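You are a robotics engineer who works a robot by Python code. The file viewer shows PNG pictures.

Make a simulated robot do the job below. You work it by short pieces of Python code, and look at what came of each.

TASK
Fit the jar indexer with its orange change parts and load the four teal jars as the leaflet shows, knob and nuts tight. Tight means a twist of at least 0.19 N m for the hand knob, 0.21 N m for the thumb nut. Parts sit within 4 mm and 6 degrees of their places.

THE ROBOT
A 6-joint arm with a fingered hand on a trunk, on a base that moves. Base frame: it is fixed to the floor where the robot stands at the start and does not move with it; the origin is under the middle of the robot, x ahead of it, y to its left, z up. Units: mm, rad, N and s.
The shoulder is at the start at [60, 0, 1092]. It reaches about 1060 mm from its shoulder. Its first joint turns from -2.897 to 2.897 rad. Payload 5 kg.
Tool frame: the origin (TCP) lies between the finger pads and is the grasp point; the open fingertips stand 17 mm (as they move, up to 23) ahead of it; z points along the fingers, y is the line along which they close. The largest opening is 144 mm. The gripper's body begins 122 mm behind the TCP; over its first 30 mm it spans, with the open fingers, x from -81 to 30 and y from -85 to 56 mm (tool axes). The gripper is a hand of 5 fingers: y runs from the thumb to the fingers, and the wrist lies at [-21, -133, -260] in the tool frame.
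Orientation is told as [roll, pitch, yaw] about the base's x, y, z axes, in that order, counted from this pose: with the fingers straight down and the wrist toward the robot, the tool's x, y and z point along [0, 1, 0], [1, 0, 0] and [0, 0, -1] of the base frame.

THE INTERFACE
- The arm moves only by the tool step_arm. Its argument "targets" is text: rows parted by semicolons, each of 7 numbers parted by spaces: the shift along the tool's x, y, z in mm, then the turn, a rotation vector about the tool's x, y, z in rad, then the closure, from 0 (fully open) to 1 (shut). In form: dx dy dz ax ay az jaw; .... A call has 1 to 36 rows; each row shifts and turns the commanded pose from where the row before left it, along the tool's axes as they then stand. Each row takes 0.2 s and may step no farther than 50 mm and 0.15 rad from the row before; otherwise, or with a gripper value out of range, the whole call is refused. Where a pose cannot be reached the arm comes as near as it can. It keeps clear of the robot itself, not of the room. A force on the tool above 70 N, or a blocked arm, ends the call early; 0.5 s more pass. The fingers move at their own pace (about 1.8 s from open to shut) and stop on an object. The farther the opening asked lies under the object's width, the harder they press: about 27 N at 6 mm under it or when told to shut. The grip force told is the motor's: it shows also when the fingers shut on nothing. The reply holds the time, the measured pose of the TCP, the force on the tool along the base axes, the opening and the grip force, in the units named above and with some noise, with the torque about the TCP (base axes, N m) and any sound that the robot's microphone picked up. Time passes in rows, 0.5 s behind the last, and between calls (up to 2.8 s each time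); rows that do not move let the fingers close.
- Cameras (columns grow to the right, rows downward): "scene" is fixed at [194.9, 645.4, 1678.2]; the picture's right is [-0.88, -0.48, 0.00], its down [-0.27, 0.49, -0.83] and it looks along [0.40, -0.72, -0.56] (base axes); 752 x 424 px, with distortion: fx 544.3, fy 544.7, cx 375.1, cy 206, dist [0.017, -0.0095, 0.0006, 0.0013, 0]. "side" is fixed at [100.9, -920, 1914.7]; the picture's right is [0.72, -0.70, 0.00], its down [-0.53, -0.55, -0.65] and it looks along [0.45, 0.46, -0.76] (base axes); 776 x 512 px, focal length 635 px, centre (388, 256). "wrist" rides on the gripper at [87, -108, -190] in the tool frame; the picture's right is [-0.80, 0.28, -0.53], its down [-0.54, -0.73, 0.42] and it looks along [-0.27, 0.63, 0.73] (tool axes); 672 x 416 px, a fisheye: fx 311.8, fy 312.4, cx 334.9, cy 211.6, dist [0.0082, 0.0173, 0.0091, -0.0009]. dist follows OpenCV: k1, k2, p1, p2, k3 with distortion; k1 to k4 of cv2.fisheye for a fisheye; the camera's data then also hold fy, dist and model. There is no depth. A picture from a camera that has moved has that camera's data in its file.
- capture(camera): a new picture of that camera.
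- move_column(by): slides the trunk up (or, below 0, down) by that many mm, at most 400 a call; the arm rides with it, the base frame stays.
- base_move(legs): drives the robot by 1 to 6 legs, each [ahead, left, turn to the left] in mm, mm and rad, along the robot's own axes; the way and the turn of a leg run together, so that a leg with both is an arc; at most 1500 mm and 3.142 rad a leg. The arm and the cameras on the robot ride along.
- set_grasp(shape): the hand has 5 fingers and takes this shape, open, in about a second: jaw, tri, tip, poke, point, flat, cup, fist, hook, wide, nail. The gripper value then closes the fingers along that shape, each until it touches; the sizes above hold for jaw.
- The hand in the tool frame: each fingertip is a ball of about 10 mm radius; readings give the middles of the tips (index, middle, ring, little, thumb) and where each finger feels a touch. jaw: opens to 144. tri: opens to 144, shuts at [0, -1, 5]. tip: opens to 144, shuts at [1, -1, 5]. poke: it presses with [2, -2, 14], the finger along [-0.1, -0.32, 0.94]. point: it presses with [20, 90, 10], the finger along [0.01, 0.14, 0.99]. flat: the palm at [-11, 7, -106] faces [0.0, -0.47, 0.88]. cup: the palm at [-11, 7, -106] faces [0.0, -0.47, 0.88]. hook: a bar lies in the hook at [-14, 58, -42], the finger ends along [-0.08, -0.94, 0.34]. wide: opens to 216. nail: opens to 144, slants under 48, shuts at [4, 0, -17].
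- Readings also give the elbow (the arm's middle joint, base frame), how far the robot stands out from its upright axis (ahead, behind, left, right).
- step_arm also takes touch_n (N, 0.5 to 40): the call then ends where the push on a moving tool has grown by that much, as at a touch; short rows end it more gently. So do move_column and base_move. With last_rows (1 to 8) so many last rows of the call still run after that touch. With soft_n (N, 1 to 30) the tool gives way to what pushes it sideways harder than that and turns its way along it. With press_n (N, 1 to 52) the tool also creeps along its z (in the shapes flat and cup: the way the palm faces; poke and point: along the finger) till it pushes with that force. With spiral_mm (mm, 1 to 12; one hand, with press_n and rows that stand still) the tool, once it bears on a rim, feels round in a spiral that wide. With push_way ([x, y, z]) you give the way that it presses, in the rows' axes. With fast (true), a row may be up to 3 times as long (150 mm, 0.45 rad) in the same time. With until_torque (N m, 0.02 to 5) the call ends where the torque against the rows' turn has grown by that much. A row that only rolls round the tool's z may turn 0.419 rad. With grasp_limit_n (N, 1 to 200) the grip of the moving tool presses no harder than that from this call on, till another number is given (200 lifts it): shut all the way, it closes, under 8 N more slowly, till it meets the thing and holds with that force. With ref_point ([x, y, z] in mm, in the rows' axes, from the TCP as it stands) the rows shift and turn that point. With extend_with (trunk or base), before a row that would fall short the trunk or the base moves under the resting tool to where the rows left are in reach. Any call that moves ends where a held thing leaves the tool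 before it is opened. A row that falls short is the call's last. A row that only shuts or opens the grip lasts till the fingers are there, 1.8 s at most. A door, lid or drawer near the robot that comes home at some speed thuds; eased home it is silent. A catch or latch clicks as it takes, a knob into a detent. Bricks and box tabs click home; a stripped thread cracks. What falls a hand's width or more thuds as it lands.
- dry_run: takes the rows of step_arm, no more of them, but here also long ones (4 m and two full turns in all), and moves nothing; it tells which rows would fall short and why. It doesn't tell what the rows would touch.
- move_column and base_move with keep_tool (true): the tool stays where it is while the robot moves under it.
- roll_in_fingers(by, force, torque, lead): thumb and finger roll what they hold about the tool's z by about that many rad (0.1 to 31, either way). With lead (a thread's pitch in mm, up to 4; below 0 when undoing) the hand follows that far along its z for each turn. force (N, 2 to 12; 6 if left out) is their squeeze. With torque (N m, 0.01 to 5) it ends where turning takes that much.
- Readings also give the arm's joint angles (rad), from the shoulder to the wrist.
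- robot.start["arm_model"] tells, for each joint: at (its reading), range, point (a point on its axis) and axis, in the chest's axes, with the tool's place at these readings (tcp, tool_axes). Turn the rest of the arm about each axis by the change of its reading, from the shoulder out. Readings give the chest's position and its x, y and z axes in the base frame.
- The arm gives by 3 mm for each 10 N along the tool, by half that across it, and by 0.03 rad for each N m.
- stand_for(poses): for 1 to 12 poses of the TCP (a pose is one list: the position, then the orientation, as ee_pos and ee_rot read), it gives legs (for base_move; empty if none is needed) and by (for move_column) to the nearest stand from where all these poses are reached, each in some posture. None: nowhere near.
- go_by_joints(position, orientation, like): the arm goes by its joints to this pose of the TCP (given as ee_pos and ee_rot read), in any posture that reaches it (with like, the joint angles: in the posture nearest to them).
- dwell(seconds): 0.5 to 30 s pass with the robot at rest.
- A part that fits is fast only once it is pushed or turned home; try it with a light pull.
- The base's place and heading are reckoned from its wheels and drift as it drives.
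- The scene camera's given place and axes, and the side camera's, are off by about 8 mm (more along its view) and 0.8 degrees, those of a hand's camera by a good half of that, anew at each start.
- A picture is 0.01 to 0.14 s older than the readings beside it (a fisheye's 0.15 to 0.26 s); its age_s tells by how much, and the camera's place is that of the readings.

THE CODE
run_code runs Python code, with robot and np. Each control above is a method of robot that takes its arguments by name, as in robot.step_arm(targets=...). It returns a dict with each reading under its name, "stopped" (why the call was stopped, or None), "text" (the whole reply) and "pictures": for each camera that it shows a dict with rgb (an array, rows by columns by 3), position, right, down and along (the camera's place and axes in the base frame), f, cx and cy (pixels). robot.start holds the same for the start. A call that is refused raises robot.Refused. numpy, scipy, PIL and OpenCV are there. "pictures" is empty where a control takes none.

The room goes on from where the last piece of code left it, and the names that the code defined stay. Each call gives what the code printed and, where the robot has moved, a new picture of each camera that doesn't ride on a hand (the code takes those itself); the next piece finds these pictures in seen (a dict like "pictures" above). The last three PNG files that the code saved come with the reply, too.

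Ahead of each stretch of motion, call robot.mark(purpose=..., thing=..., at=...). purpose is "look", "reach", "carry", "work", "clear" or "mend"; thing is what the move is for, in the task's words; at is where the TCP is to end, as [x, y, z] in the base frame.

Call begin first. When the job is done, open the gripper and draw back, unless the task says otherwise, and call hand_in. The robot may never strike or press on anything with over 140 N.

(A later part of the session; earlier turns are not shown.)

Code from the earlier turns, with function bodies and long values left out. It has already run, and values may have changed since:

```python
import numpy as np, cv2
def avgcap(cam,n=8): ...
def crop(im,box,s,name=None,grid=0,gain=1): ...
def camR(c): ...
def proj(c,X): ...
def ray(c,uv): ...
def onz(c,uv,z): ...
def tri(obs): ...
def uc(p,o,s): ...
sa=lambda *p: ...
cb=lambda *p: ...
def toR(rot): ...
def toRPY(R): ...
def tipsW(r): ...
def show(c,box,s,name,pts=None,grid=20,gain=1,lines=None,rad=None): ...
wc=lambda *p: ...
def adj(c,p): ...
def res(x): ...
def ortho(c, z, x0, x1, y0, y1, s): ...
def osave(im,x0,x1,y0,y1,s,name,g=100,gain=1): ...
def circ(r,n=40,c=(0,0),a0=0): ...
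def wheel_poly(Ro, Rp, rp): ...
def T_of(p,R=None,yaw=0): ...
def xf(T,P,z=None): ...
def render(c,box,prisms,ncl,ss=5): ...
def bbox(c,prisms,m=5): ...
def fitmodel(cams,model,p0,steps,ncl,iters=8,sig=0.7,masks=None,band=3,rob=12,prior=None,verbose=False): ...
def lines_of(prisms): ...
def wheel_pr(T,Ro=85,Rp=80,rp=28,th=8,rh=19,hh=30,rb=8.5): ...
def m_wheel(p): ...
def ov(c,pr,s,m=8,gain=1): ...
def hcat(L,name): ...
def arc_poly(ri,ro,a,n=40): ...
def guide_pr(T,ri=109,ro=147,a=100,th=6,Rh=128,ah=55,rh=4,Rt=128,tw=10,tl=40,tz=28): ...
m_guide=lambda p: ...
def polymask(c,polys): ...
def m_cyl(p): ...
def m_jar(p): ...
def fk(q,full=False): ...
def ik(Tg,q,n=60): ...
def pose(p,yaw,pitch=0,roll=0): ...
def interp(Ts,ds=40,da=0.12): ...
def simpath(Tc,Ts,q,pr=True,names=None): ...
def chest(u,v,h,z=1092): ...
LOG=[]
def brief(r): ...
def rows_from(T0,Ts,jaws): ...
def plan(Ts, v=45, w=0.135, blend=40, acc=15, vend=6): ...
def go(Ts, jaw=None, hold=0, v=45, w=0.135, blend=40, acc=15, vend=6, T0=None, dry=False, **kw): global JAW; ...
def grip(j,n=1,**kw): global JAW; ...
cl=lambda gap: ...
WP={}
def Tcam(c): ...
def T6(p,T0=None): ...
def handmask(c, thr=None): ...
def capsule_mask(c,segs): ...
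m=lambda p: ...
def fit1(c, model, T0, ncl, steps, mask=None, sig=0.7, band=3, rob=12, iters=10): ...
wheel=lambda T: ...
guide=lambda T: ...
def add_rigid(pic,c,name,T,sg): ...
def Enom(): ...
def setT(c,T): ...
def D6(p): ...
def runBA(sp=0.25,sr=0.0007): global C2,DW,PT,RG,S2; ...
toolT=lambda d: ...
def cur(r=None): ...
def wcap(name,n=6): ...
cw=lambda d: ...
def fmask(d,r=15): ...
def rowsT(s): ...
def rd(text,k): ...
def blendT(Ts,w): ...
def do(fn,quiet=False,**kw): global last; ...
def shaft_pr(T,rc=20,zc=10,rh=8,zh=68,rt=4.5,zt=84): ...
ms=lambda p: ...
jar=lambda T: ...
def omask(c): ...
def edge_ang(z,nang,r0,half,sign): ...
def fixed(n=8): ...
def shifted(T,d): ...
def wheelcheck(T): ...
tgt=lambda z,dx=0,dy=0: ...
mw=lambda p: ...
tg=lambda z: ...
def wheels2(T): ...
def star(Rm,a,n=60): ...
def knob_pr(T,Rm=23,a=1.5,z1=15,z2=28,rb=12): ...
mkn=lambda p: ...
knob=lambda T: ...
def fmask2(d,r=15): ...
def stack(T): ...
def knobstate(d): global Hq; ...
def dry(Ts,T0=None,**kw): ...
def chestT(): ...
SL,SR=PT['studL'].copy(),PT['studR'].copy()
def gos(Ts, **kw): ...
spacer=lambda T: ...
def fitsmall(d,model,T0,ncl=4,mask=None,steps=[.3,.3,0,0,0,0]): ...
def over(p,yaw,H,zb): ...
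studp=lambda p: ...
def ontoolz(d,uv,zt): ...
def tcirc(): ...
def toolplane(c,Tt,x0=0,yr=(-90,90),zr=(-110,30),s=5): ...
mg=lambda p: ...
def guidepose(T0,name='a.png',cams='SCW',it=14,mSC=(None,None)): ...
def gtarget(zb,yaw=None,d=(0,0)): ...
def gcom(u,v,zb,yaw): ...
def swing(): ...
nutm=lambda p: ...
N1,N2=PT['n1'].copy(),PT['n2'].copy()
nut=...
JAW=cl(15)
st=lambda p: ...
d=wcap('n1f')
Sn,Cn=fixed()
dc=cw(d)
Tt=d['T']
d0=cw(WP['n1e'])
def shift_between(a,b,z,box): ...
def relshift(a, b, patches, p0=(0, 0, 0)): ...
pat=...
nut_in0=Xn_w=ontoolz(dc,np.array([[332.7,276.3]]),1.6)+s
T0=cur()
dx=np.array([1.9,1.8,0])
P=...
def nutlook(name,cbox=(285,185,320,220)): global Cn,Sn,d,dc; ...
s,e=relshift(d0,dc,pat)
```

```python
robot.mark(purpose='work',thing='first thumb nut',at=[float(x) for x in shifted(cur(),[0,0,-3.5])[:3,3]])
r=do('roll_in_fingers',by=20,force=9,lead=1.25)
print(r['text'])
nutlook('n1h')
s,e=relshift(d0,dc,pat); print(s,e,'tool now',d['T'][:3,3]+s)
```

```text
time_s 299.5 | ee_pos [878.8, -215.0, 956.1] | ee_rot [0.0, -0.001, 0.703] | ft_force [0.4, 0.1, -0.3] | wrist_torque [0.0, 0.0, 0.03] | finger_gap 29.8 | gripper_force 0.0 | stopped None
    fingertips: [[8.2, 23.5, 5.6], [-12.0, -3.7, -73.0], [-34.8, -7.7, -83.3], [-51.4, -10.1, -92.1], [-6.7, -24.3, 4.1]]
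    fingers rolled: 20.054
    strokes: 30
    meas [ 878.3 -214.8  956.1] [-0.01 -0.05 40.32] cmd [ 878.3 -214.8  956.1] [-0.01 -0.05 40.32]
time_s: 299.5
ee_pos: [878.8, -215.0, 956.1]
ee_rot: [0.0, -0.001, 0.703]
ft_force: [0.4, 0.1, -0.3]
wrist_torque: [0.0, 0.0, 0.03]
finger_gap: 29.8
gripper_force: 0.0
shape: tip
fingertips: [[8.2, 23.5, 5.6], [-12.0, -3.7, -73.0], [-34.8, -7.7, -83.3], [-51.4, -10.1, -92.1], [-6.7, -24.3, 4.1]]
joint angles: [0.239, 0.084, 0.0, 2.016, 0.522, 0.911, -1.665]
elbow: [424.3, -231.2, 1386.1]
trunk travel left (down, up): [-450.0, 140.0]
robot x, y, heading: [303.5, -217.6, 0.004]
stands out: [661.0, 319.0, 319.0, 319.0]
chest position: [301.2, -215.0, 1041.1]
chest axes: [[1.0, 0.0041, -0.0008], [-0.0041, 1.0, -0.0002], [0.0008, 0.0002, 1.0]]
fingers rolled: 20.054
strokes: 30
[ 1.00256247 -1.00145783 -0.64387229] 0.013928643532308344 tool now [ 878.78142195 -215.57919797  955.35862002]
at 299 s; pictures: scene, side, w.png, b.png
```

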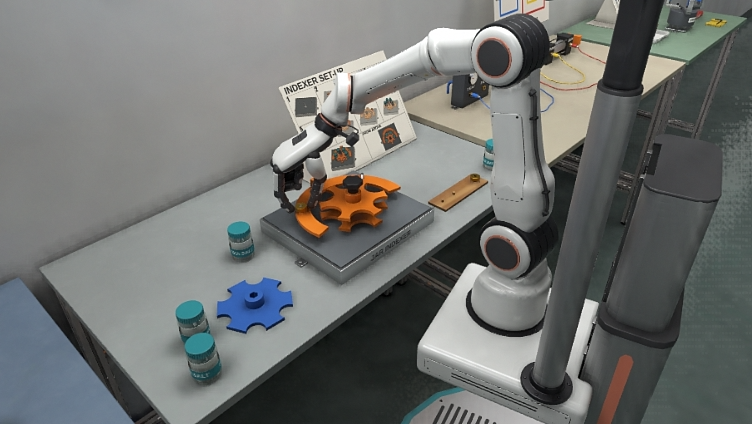

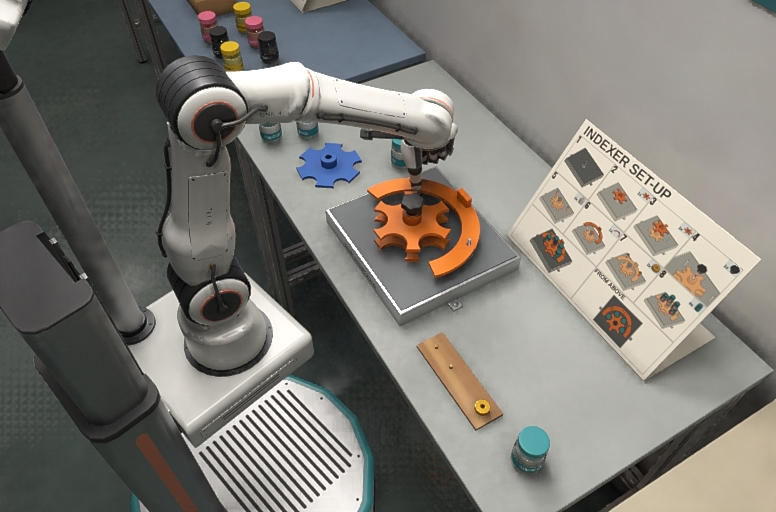

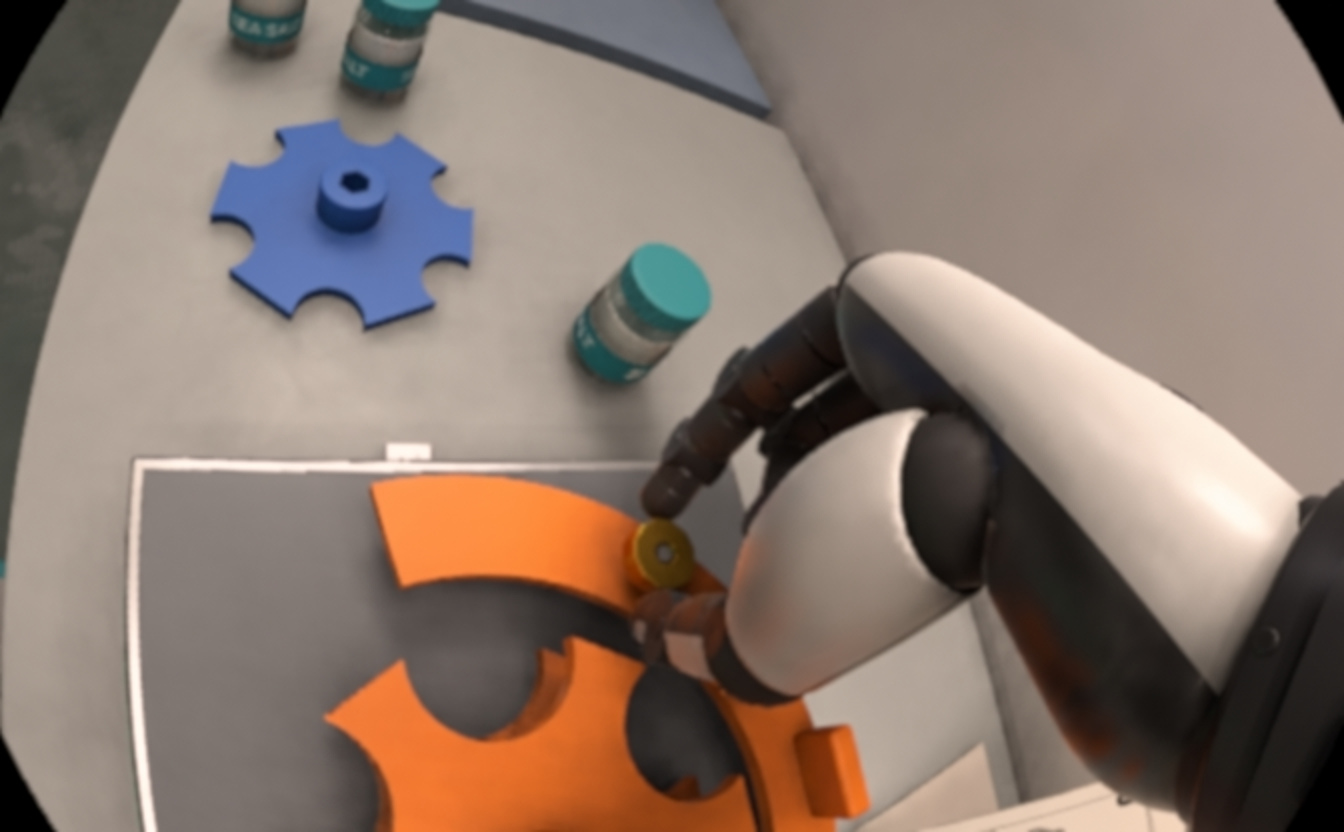

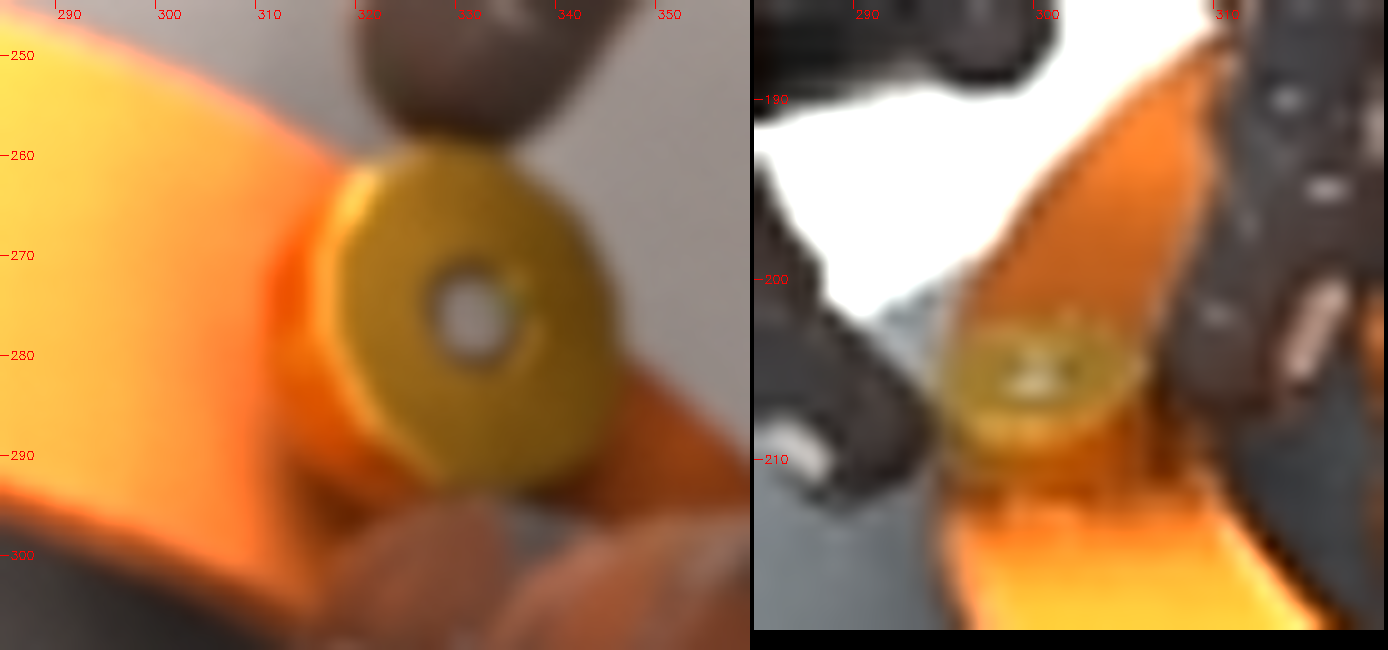

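```python
JAW=cl(15)
r=do('step_arm',targets='0 0 0 0 0 0 %.4f; 0 0 0 0 0 0 %.4f; 0 0 0 0 0 0 %.4f'%(JAW,JAW,JAW),grasp_limit_n=200)
c,_=tcirc(); print(c)
```

```text
time_s 301.2 | ee_pos [879.6, -216.7, 955.8] | ee_rot [0.0, 0.0, 0.699] | ft_force [-0.2, -3.0, 0.0] | wrist_torque [-0.02, 0.04, -0.15] | finger_gap 20.8 | gripper_force 26.9 | stopped None
    mean force: [0.1, -1.48, 0.09]
    fingertips: [[0.2, 20.6, 5.9], [-12.3, -4.7, -80.2], [-34.9, -8.9, -90.4], [-51.8, -8.5, -97.9], [0.2, -21.6, 3.9]]
    touch: [[1.7, 13.9, 6.4], -, -, -, [-1.1, -14.3, 3.9]]
    joints allow a turn about the tool's z of: [0.524, -1.396]
    meas [ 878.8 -216.5  956. ] [ 0.03  0.02 40.09] cmd [ 878.4 -215.2  956. ] [-0.   -0.03 40.26]
[ 0.3  -0.2   5.15]
at 301 s; pictures: scene, side
```

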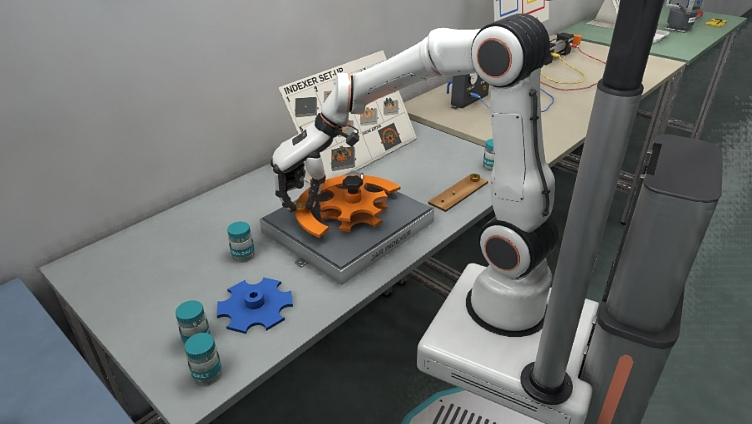

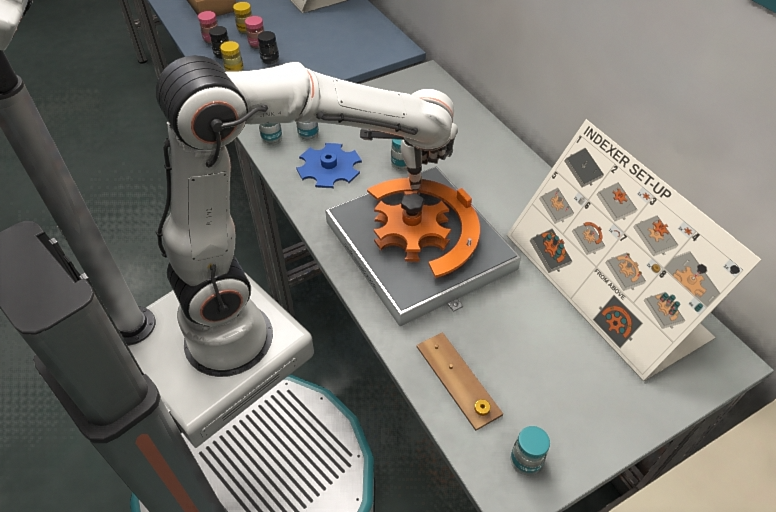

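```python
r=do('step_arm',targets='; '.join(['0 0 0 0 0 0.015 %.4f'%JAW]*30),until_torque=0.45,ref_point=[0.3,-0.2,0])
```

```text
time_s 308.7 | ee_pos [879.1, -215.2, 955.1] | ee_rot [0.005, -0.004, 0.266] | ft_force [-2.2, -2.5, 1.3] | wrist_torque [-0.04, 0.05, 0.3] | finger_gap 20.3 | gripper_force 24.0 | stopped None
    fingertips: [[1.0, 19.3, 5.0], [-11.5, -3.2, -82.9], [-35.0, -6.3, -93.1], [-52.0, -8.4, -100.4], [-1.3, -20.7, 4.6]]
    touch: [[-0.1, 12.9, 5.1], -, -, -, [0.3, -14.4, 5.5]]
    joints allow a turn about the tool's z of: [0.0, -1.745]
    meas [ 878.6 -215.5  955.9] [ 0.3  -0.13 15.21] cmd [ 878.5 -215.3  956. ] [ 0.08 -0.05 14.66]
at 309 s; pictures: scene, side
```

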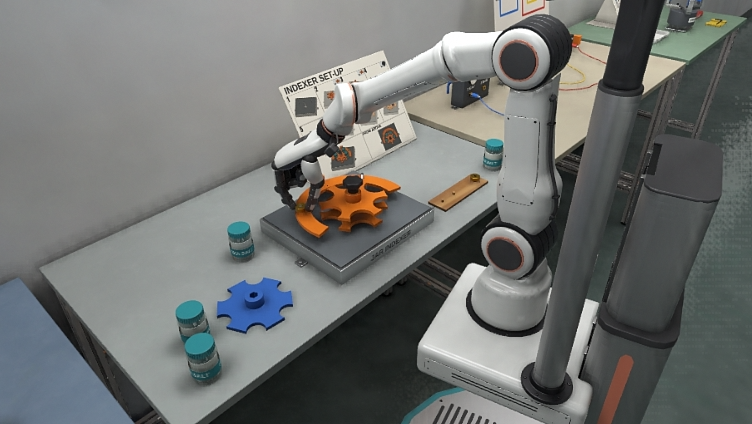

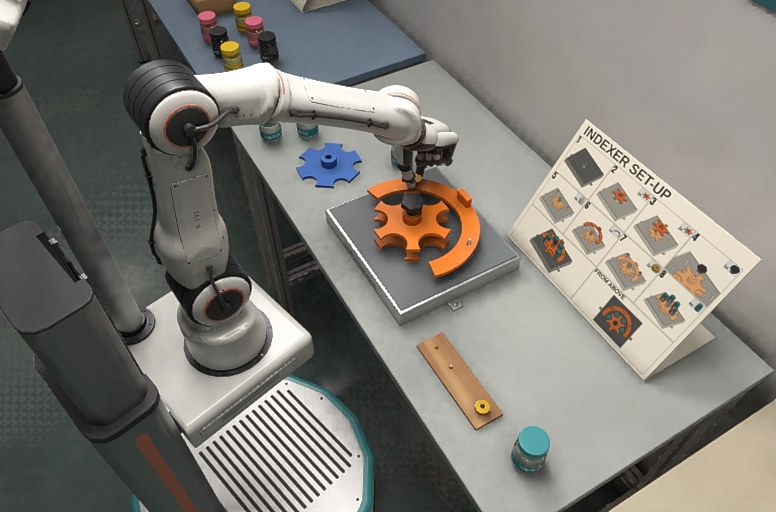

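```python
print([robot.capture(camera='wrist').get('wrist_torque') for i in range(3)])
T0=cur()
G2=over(N2,-10,T_of([0.3,-0.5,0]),886.3)
H2=shifted(G2,[0,0,20])
path=[shifted(T0,[0,0,60]),pose([865,-330,1045],14),pose([760,-520,1020],3),shifted(H2,[0,0,45]),H2]
P,si=plan([T0]+path,45,.135,40,12,6); print(len(P),dry(P))
robot.mark(purpose='clear',thing='first thumb nut',at=[float(x) for x in shifted(T0,[0,0,25])[:3,3]])
r=grip(cl(38),1)
robot.mark(purpose='reach',thing='second thumb nut',at=[float(x) for x in G2[:3,3]])
r=gos(path,acc=12,hold=2)
d=wcap('n2a'); dc=cw(d); Sn,Cn=fixed()
TN2=T_of([N2[0],N2[1],882.2-15])
hcat([show(dc,(270,240,360,320),9,None,lines=lines_of(nut(TN2)),grid=10,gain=1.4),show(Sn,(395,160,440,205),14,None,grid=10)],'b.png')
```

```text
[None, None, None]
18 every row is in reach
fingertips at the last pose, as now bent (base frame): [[616.0, -661.0, 901.0], [592.0, -670.0, 989.0], [585.0, -692.0, 999.0], [580.0, -708.0, 1006.0], [576.0, -656.0, 902.0]]
time_s 310.2 | ee_pos [880.8, -214.3, 956.3] | ee_rot [0.008, -0.002, 0.255] | ft_force [0.1, -0.6, -0.4] | wrist_torque [-0.01, 0.01, -0.02] | finger_gap 39.2 | gripper_force 0.1 | stopped None
    mean force: [-0.87, -0.84, 0.7]
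    fingertips: [[0.9, 29.0, 5.2], [-12.4, -7.0, -70.7], [-36.0, -8.6, -81.3], [-50.4, -10.6, -89.5], [0.5, -30.6, 3.9]]
    joints allow a turn about the tool's z of: [0.0, -1.745]
    meas [ 880.7 -214.1  956.8] [ 0.42 -0.12 14.64] cmd [ 879.  -215.   956.2] [ 0.17 -0.07 14.66]
time_s 315.1 | ee_pos [596.3, -657.3, 906.9] | ee_rot [-0.002, 0.003, -0.173] | ft_force [-0.5, 0.3, -0.3] | wrist_torque [-0.01, 0.02, 0.02] | finger_gap 39.1 | gripper_force 0.1 | stopped None
    mean force: [-0.06, -0.08, -0.17]
    fingertips: [[0.9, 29.0, 5.2], [-12.2, -4.5, -66.9], [-34.8, -10.3, -79.5], [-51.6, -11.7, -88.2], [0.5, -30.6, 3.9]]
    joints allow a turn about the tool's z of: [0.698, -1.222]
    meas [ 595.6 -657.7  906.5] [-0.09  0.21 -9.88] cmd [ 595.9 -658.6  906.4] [-0.02  0.05 -9.97]
at 315 s; pictures: scene, side, w.png, b.png
```

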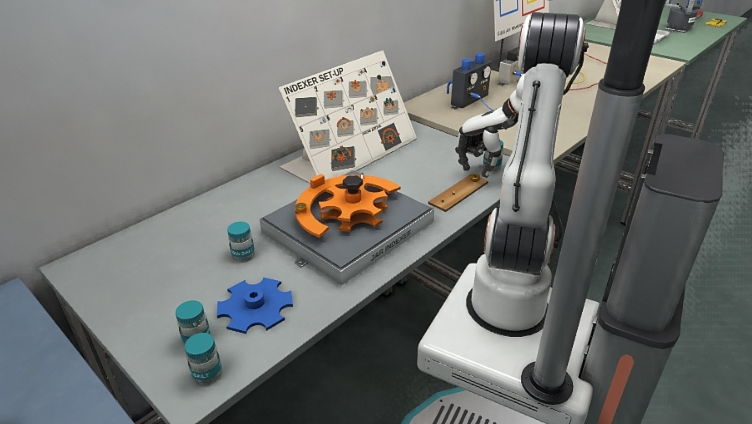

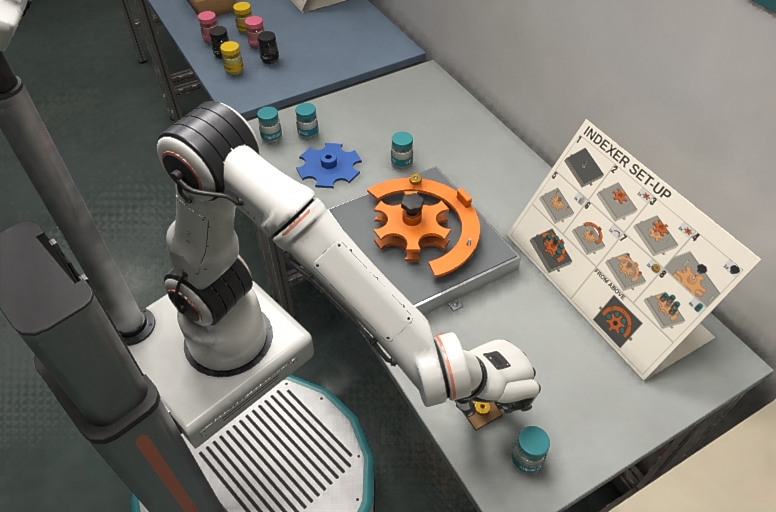

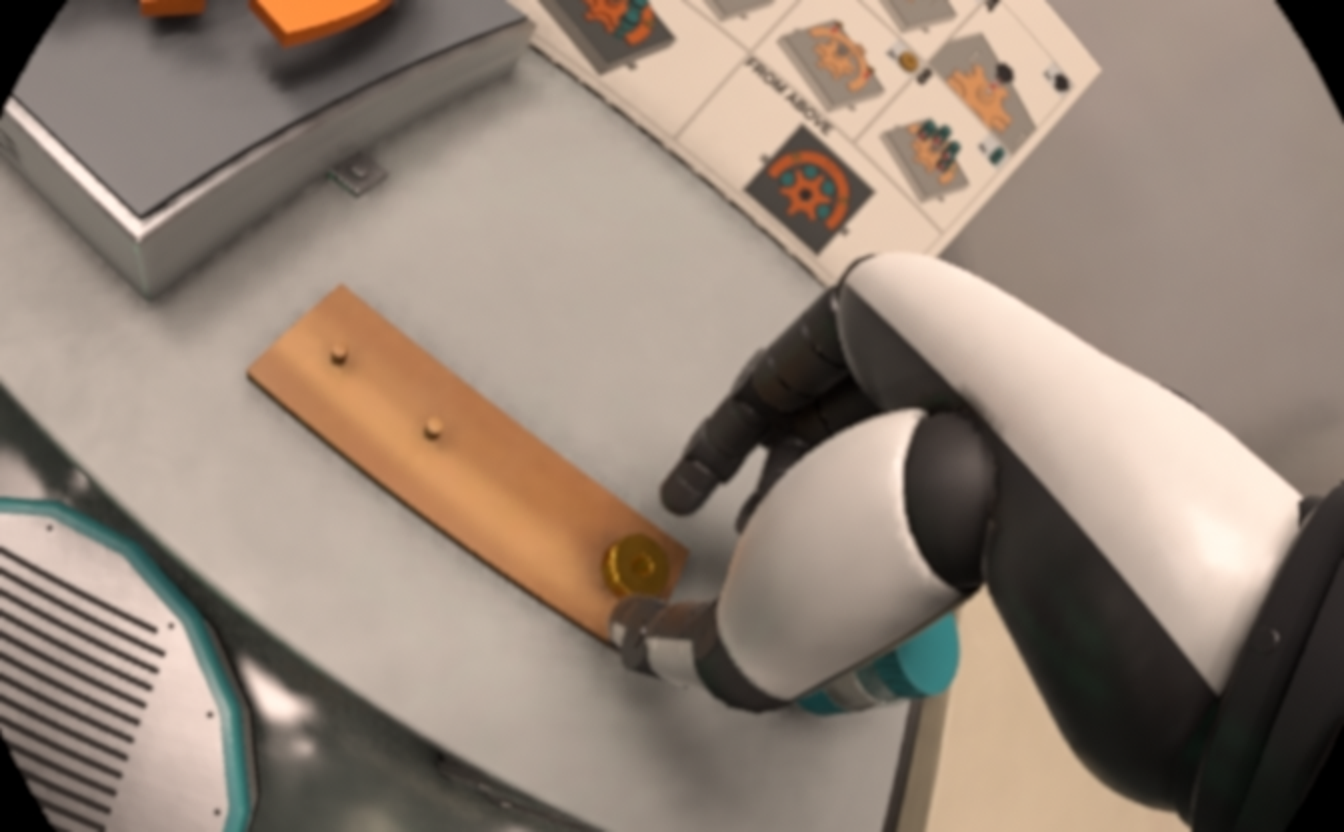

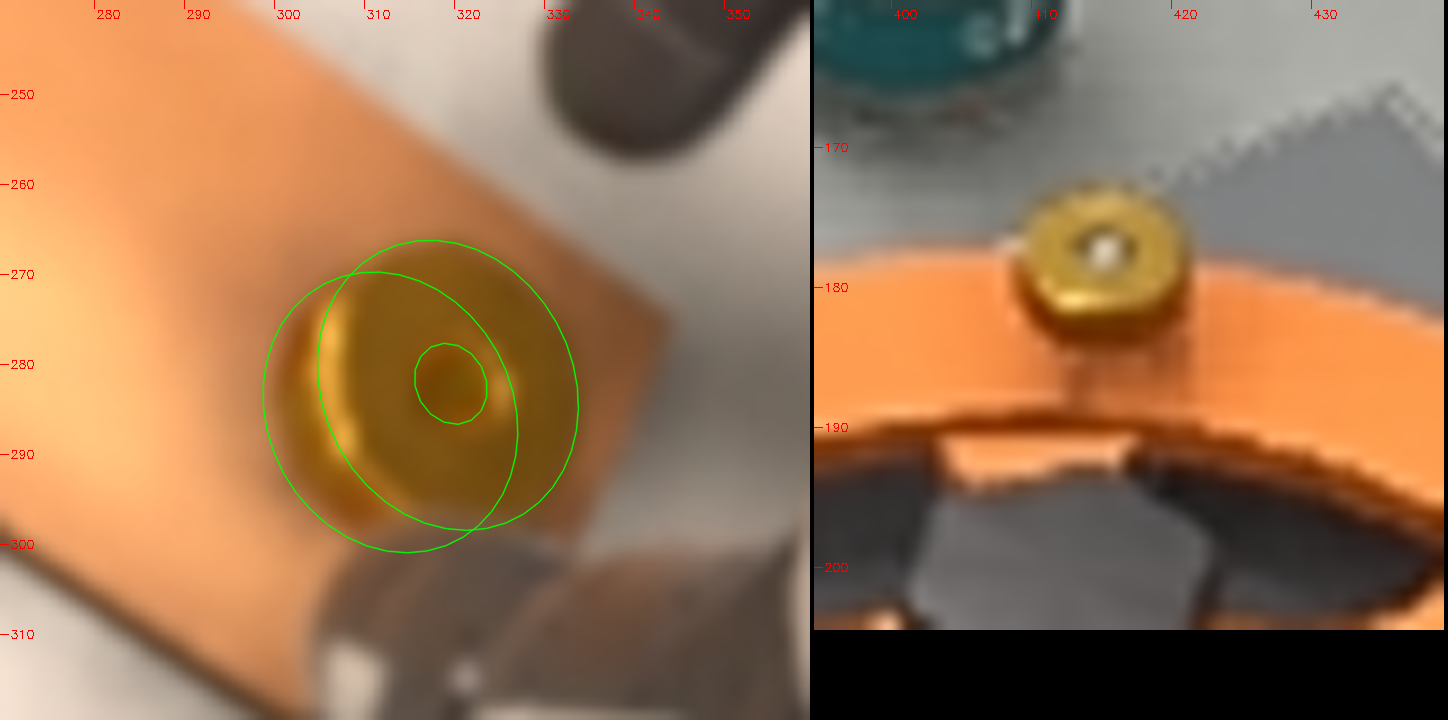

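```python
Sref,Cref=fixed(12)
print(d['T'][:3,3], np.linalg.inv(d['T'])@np.r_[ontoolz(dc,np.array([[319.9,282.6]]),22.3),1])
G2=over(N2,-10,T_of([0.4,-0.2,0]),886.4)
r=go([G2],v=10,acc=6,vend=3,hold=1)
if not r['stopped'] and 'touch' not in r['text']:
    r=grip(cl(15),3,grasp_limit_n=12); print(tcirc())
d=wcap('n2b'); dc=cw(d)
show(dc,(285,245,360,310),10,'b.png',grid=10,gain=1.7);
```

```text
[ 594.9428282  -658.05667997  906.17581249] [-0.03858523 -0.30957009 22.3         1.        ]
time_s 316.4 | ee_pos [596.6, -658.4, 886.5] | ee_rot [-0.002, 0.003, -0.173] | ft_force [-0.8, -0.7, 0.6] | wrist_torque [-0.02, -0.01, 0.01] | finger_gap 39.1 | gripper_force 0.0 | stopped None
    fingertips: [[0.9, 29.0, 5.2], [-12.2, -4.5, -66.9], [-34.8, -10.3, -79.5], [-51.6, -11.7, -88.2], [0.5, -30.6, 3.9]]
    joints allow a turn about the tool's z of: [0.698, -1.222]
    meas [ 596.2 -658.6  886.2] [-0.06  0.18 -9.88] cmd [ 595.8 -658.9  886.3] [-0.02  0.04 -9.97]
time_s 317.9 | ee_pos [596.5, -658.4, 886.3] | ee_rot [-0.002, 0.003, -0.173] | ft_force [0.0, -0.1, -0.4] | wrist_torque [-0.02, 0.01, -0.04] | finger_gap 25.9 | gripper_force 12.0 | stopped None
    mean force: [-0.05, 0.21, 0.34]
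    fingertips: [[1.0, 22.2, 4.4], [-12.2, -4.5, -79.3], [-34.5, -8.8, -89.5], [-52.3, -8.4, -98.2], [0.4, -20.5, 3.9]]
    touch: [[-1.6, 15.2, 4.5], -, -, -, [3.1, -12.5, 3.8]]
    joints allow a turn about the tool's z of: [0.698, -1.222]
    meas [ 596.2 -658.6  886. ] [-0.06  0.17 -9.88] cmd [ 595.9 -658.8  886.3] [-0.03  0.08 -9.95]
(array([0.75, 1.35, 4.15]), None)
at 318 s; pictures: scene, side, w.png, b.png
```

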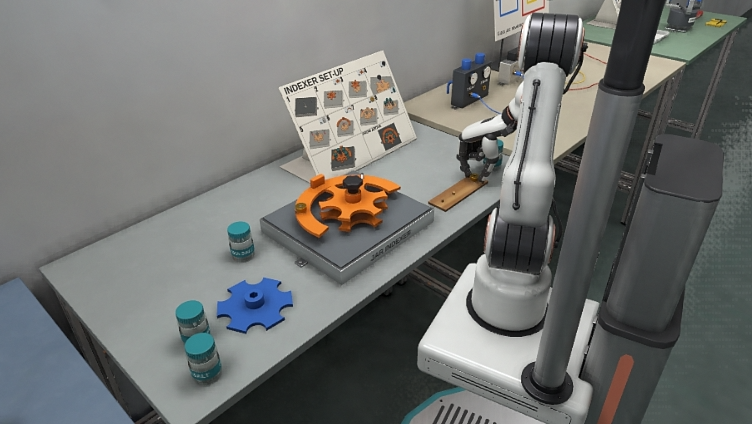

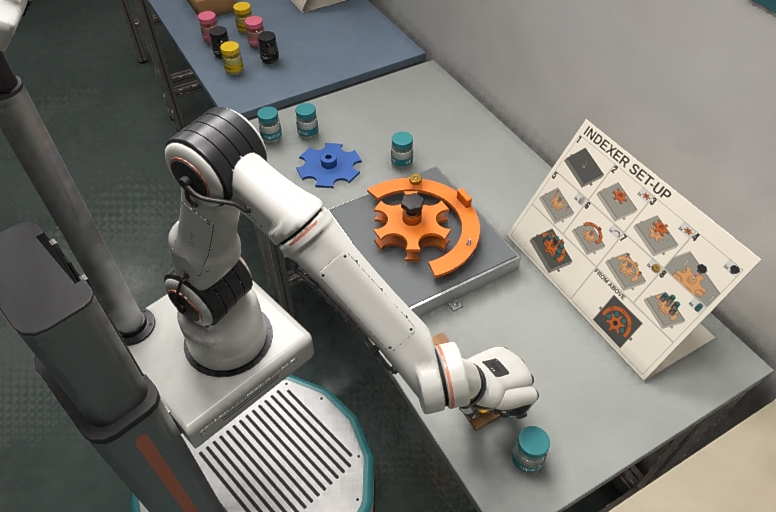

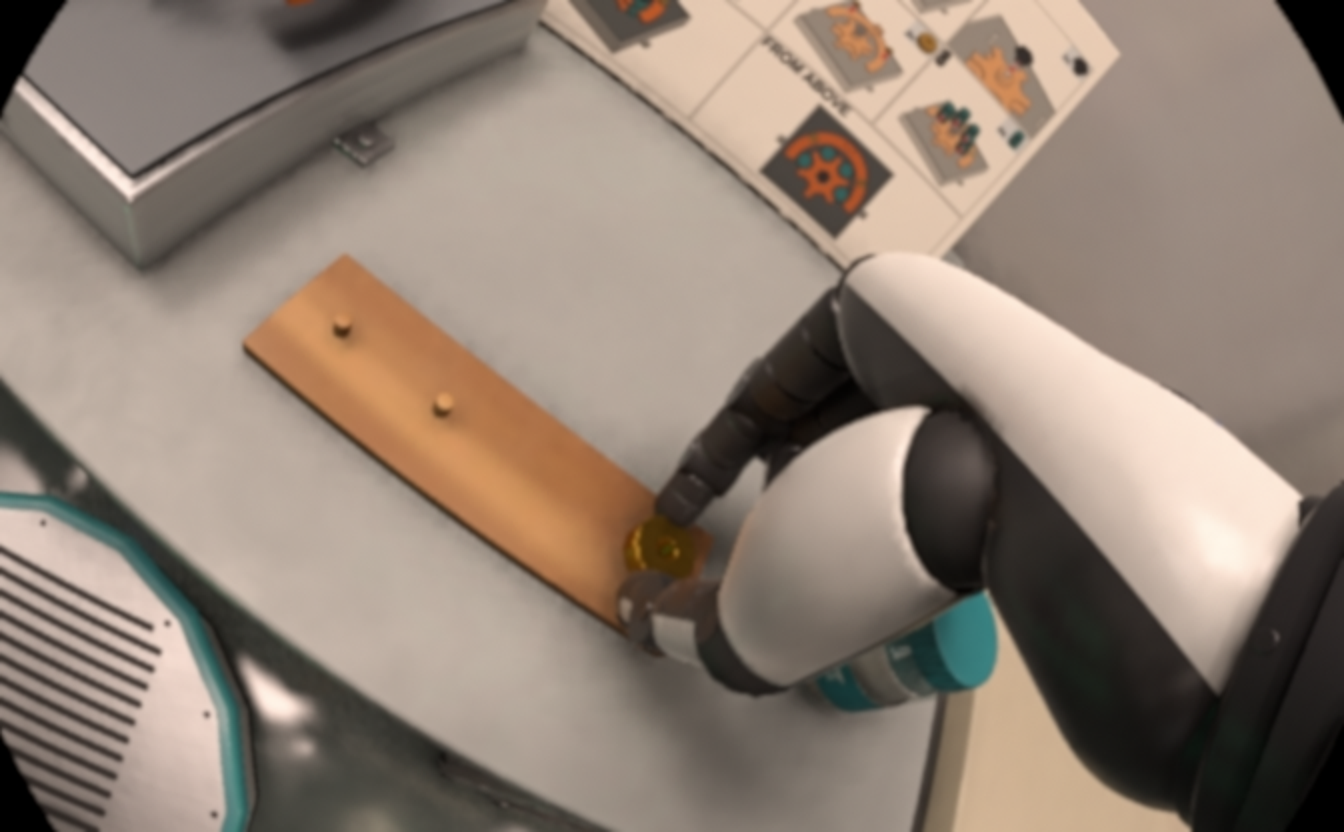

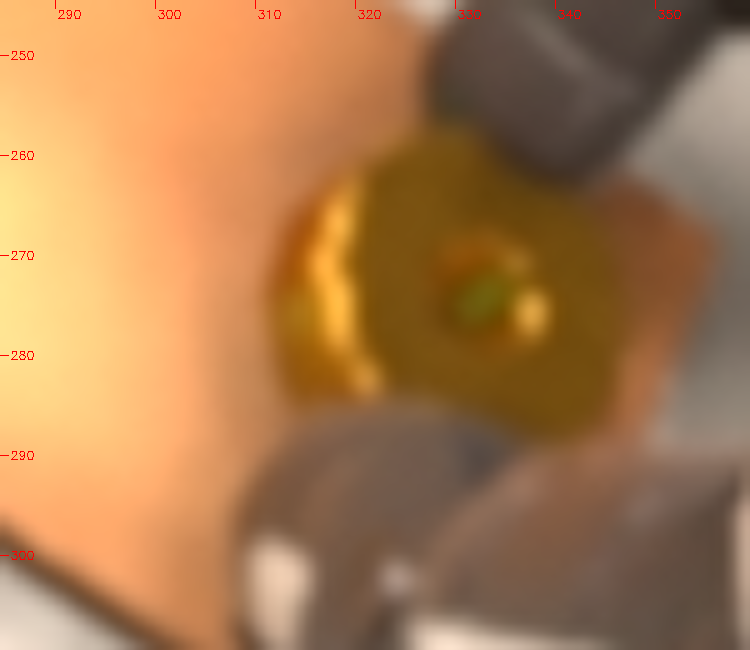

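```python
Hn=T_of([0.75,1.2,17.6])
B=over(np.array(SR[:2])+[-0.3,0.5],30,Hn,952.8+8)
robot.mark(purpose='carry',thing='second thumb nut',at=[float(x) for x in shifted(B,[0,0,-18])[:3,3]])
T0=cur()
path=[shifted(T0,[0,0,70]),pose([740,-530,1035],15),shifted(B,[0,0,60]),B]
r=gos(path,acc=9,vend=4,hold=2)
d=wcap('n2c'); Sn,Cn=fixed(); dc=cw(d)
TNw=T_of((d['T']@np.r_[0.75,1.2,16.8,1])[:3])
mod=nut(TNw)+st(SR)
hcat([show(Sn,bbox(Sn,mod,10),14,None,grid=10,gain=1.3),show(Cn,bbox(Cn,mod,10),14,None,grid=10,gain=1.3)],'a.png')
hcat([show(dc,(285,245,360,310),9,None,grid=10,gain=1.7),show(dc,(285,245,360,310),9,None,grid=10,gain=1.7,lines=lines_of(mod))],'b.png')
```

```text
time_s 322.4 | ee_pos [825.6, -420.5, 977.2] | ee_rot [-0.002, 0.002, 0.524] | ft_force [0.2, -0.2, -1.1] | wrist_torque [0.0, -0.03, 0.02] | finger_gap 26.0 | gripper_force 11.5 | stopped None
    mean force: [0.3, 0.11, -0.38]
    fingertips: [[1.0, 22.2, 4.4], [-11.6, -4.0, -84.0], [-35.4, -7.0, -92.6], [-51.4, -8.6, -99.6], [0.4, -20.5, 3.9]]
    touch: [[-0.4, 13.6, 5.0], -, -, -, [2.5, -13.5, 4.1]]
    joints allow a turn about the tool's z of: [0.698, -1.047]
    meas [ 825.3 -420.3  978.2] [-0.13  0.1  30.02] cmd [ 825.3 -419.9  978.3] [-0.03  0.02 30.01]
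at 322 s; pictures: scene, side, w.png, a.png, b.png
```

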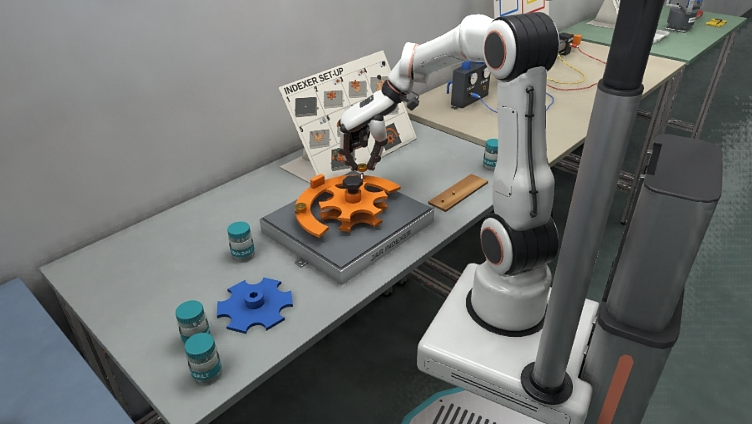

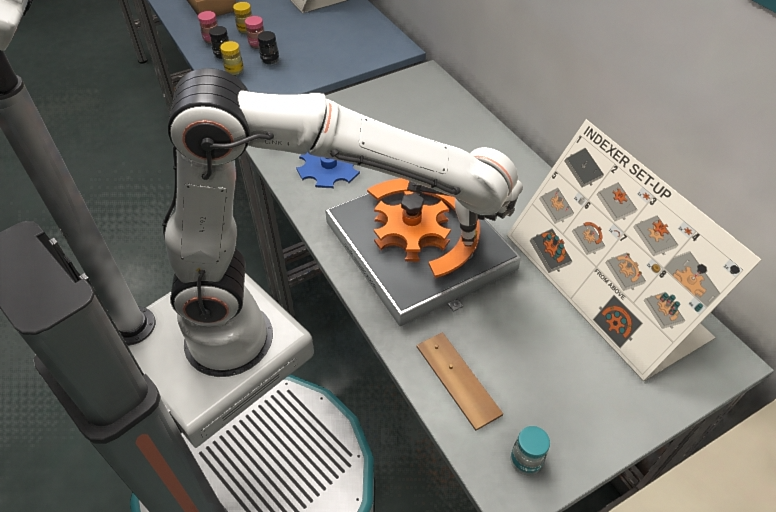

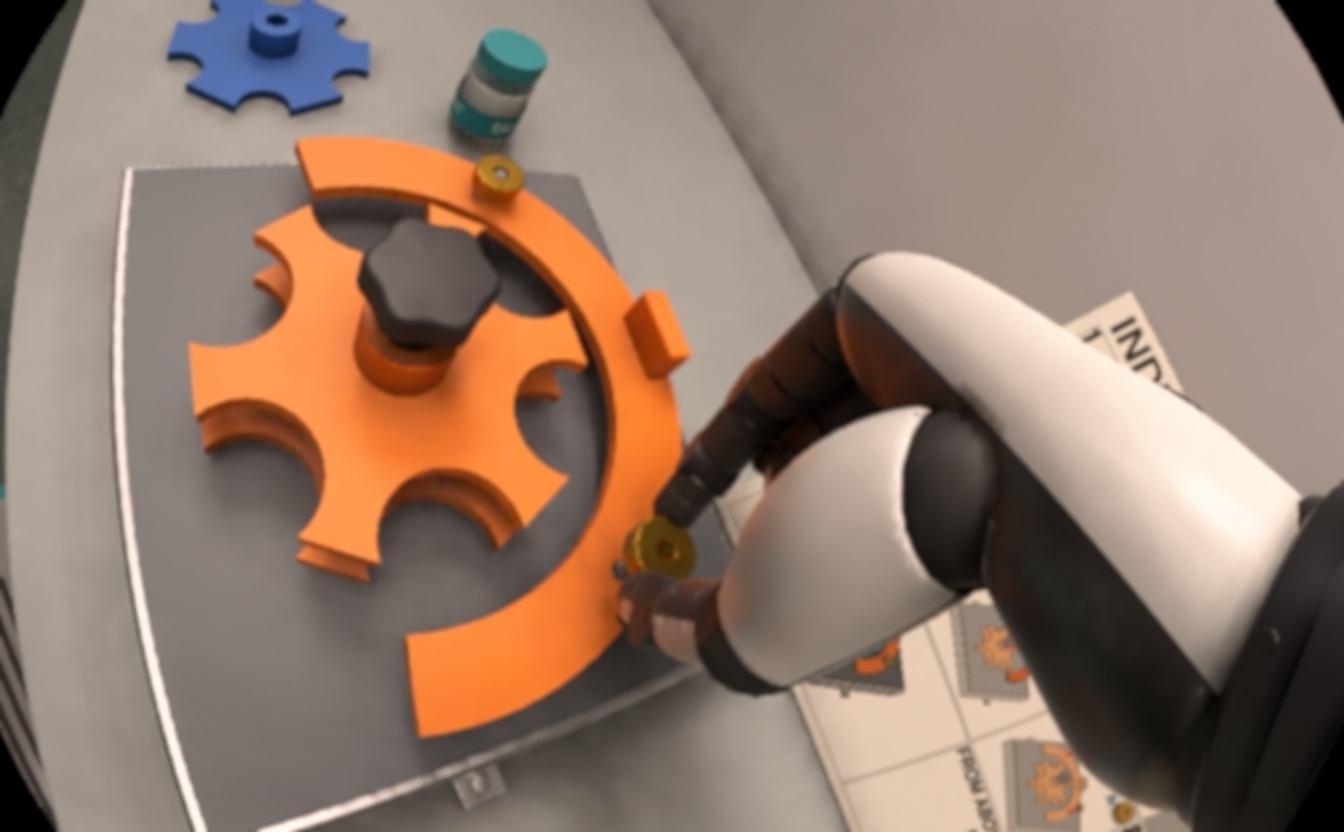

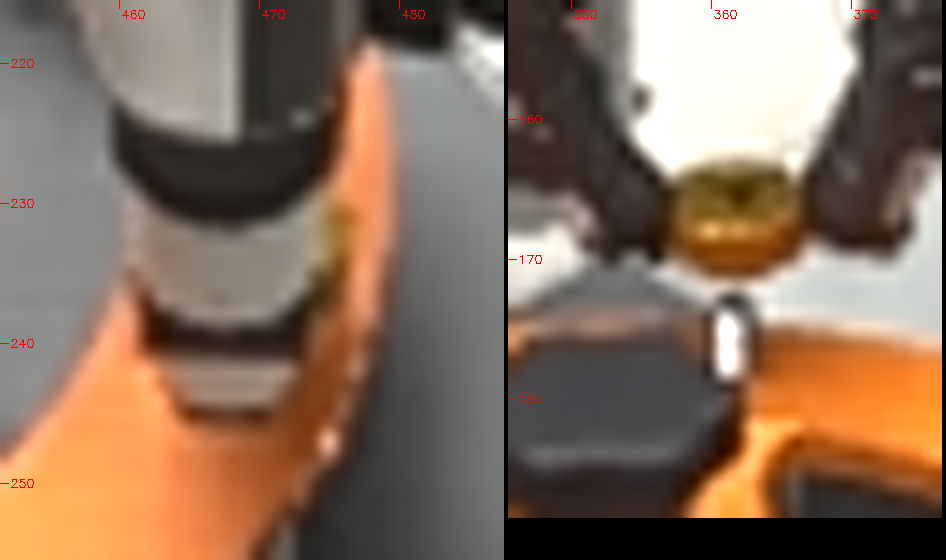

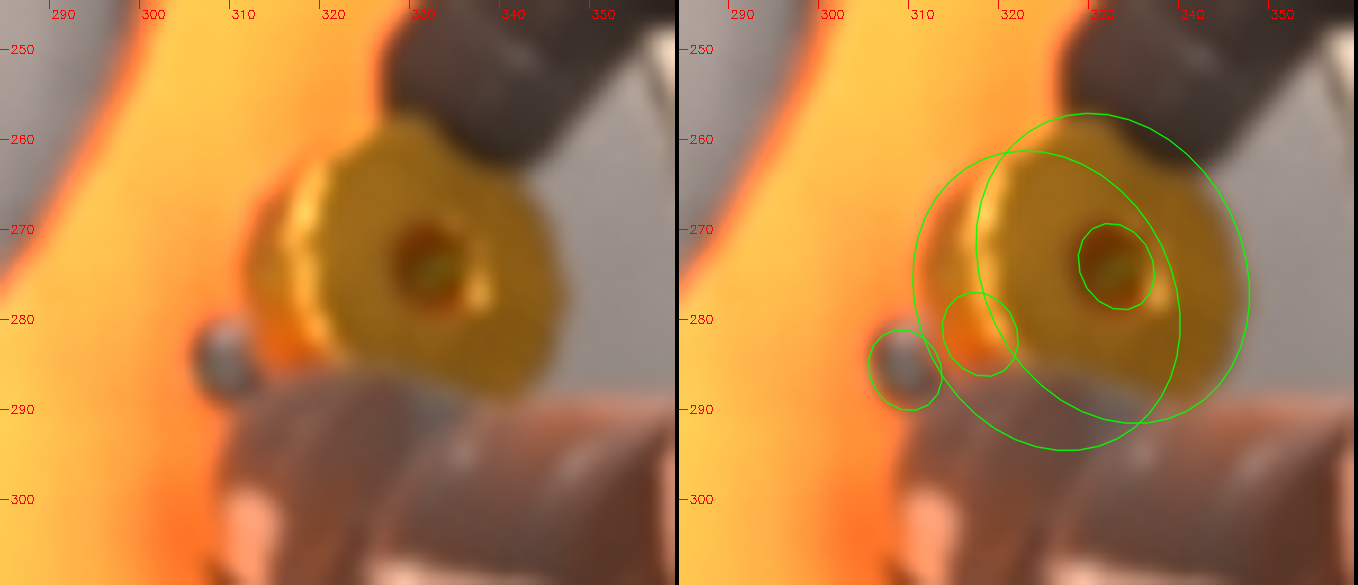

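```python
Tt=d['T']; print(Tt[:3,3])
Xn,e=tri([(dc,np.array([[332.3,274.2]])),(Cn,np.array([[361.75,165.3]]))]); print('nut',Xn,e,np.linalg.inv(Tt)@np.r_[Xn,1])
for zt in (1.6,2.5): print(ontoolz(dc,np.array([[332.3,274.2]]),zt))
print('stud base',onz(dc,np.array([[309.9,285.0]]),938.2))
print(proj(Cn,np.array([[*SR[:2],938.2],[*SR[:2],952.8],[*SR[:2],960],[*SR[:2],976]])))
mod=nut(T_of(Xn-[0,0,15]))+st(SR)
hcat([show(Cn,(350,157,374,183),26,None,grid=2,gain=1.0),show(Cn,(350,157,374,183),26,None,grid=2,gain=1.0,lines=lines_of(mod))],'a.png')
```

```text
[ 824.94266657 -420.04593704  979.12618313]
nut [ 825.24561626 -418.69809923  976.37755549] [array([[-0.3,  0.2]]), array([[-0.1, -0.1]])] [1.02278118 0.94048337 2.7445963  1.        ]
[ 824.78071346 -418.56413964  977.52169585]
[ 825.42836877 -418.65957268  976.62205972]
stud base [[ 826.80879706 -418.81625181  938.2       ]]
[[361.74216598 177.68829864]
 [361.61133007 172.90885306]
 [361.54628599 170.53176617]
 [361.40049038 165.20107958]]
at 322 s; pictures: a.png
```

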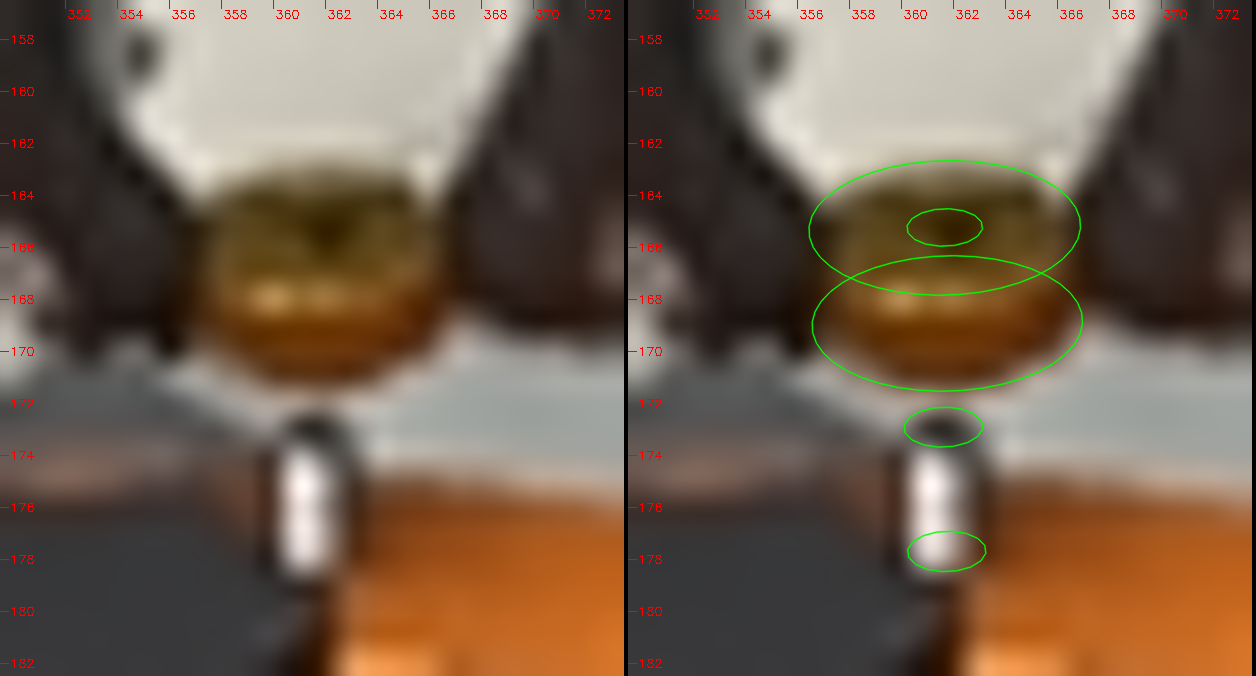

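```python
d0r=dc
T0=cur(); dx=np.array([1.0,0.1,0])
P=[shifted(T0,dx*0.6+[0,0,-2.2]),shifted(T0,dx+[0,0,-4.6])]+[shifted(T0,dx+[0,0,-4.6-1.0*k]) for k in range(1,18)]
r=do('step_arm',targets=rows_from(T0,P,[JAW]*len(P)),touch_n=3)
nutlook('n2d',(345,155,380,190))
patr=[(204,317,7,938.2),(210,367,7,938.2),(260,355,7,938.2),(270,295,7,938.2),(96,173,7,954.5),(99,206,7,954.5),(151,270,6,954.5),(189,280,6,954.5),(282,239,6,954.5),(150,72,6,938.2),(340,175,6,963)]
s,e=relshift(d0r,dc,patr); print(s,e,'tool now',d['T'][:3,3]+s)
```

```text
time_s 326.3 | ee_pos [826.5, -420.8, 961.5] | ee_rot [-0.002, 0.002, 0.524] | ft_force [0.1, 0.7, -0.2] | wrist_torque [-0.02, -0.01, 0.0] | finger_gap 26.0 | gripper_force 12.1 | stopped stopped in row 17: the force on the tool changed by as much as was asked; the commanded pose now lies on the row's line, as far along as the tool got
    fingertips: [[1.9, 21.0, 5.6], [-12.5, -4.1, -84.3], [-35.4, -7.0, -92.6], [-51.4, -8.6, -99.6], [0.4, -20.5, 3.9]]
    touch: [[0.5, 13.9, 5.3], -, -, -, [2.8, -12.9, 4.3]]
    joints allow a turn about the tool's z of: [0.698, -1.047]
    stopped in row 17: the force on the tool changed by as much as was asked; the commanded pose now lies on the row's line, as far along as the tool got
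    meas [ 826.6 -420.3  961.2] [-0.13  0.1  29.98] cmd [ 826.6 -420.3  961.2] [-0.13  0.1  29.98]
[-0.76565783 -0.72296178  0.24159952] 0.00884725327931535 tool now [ 825.92428323 -420.50087084  961.16373975]
at 326 s; pictures: scene, side, w.png, b.png
```

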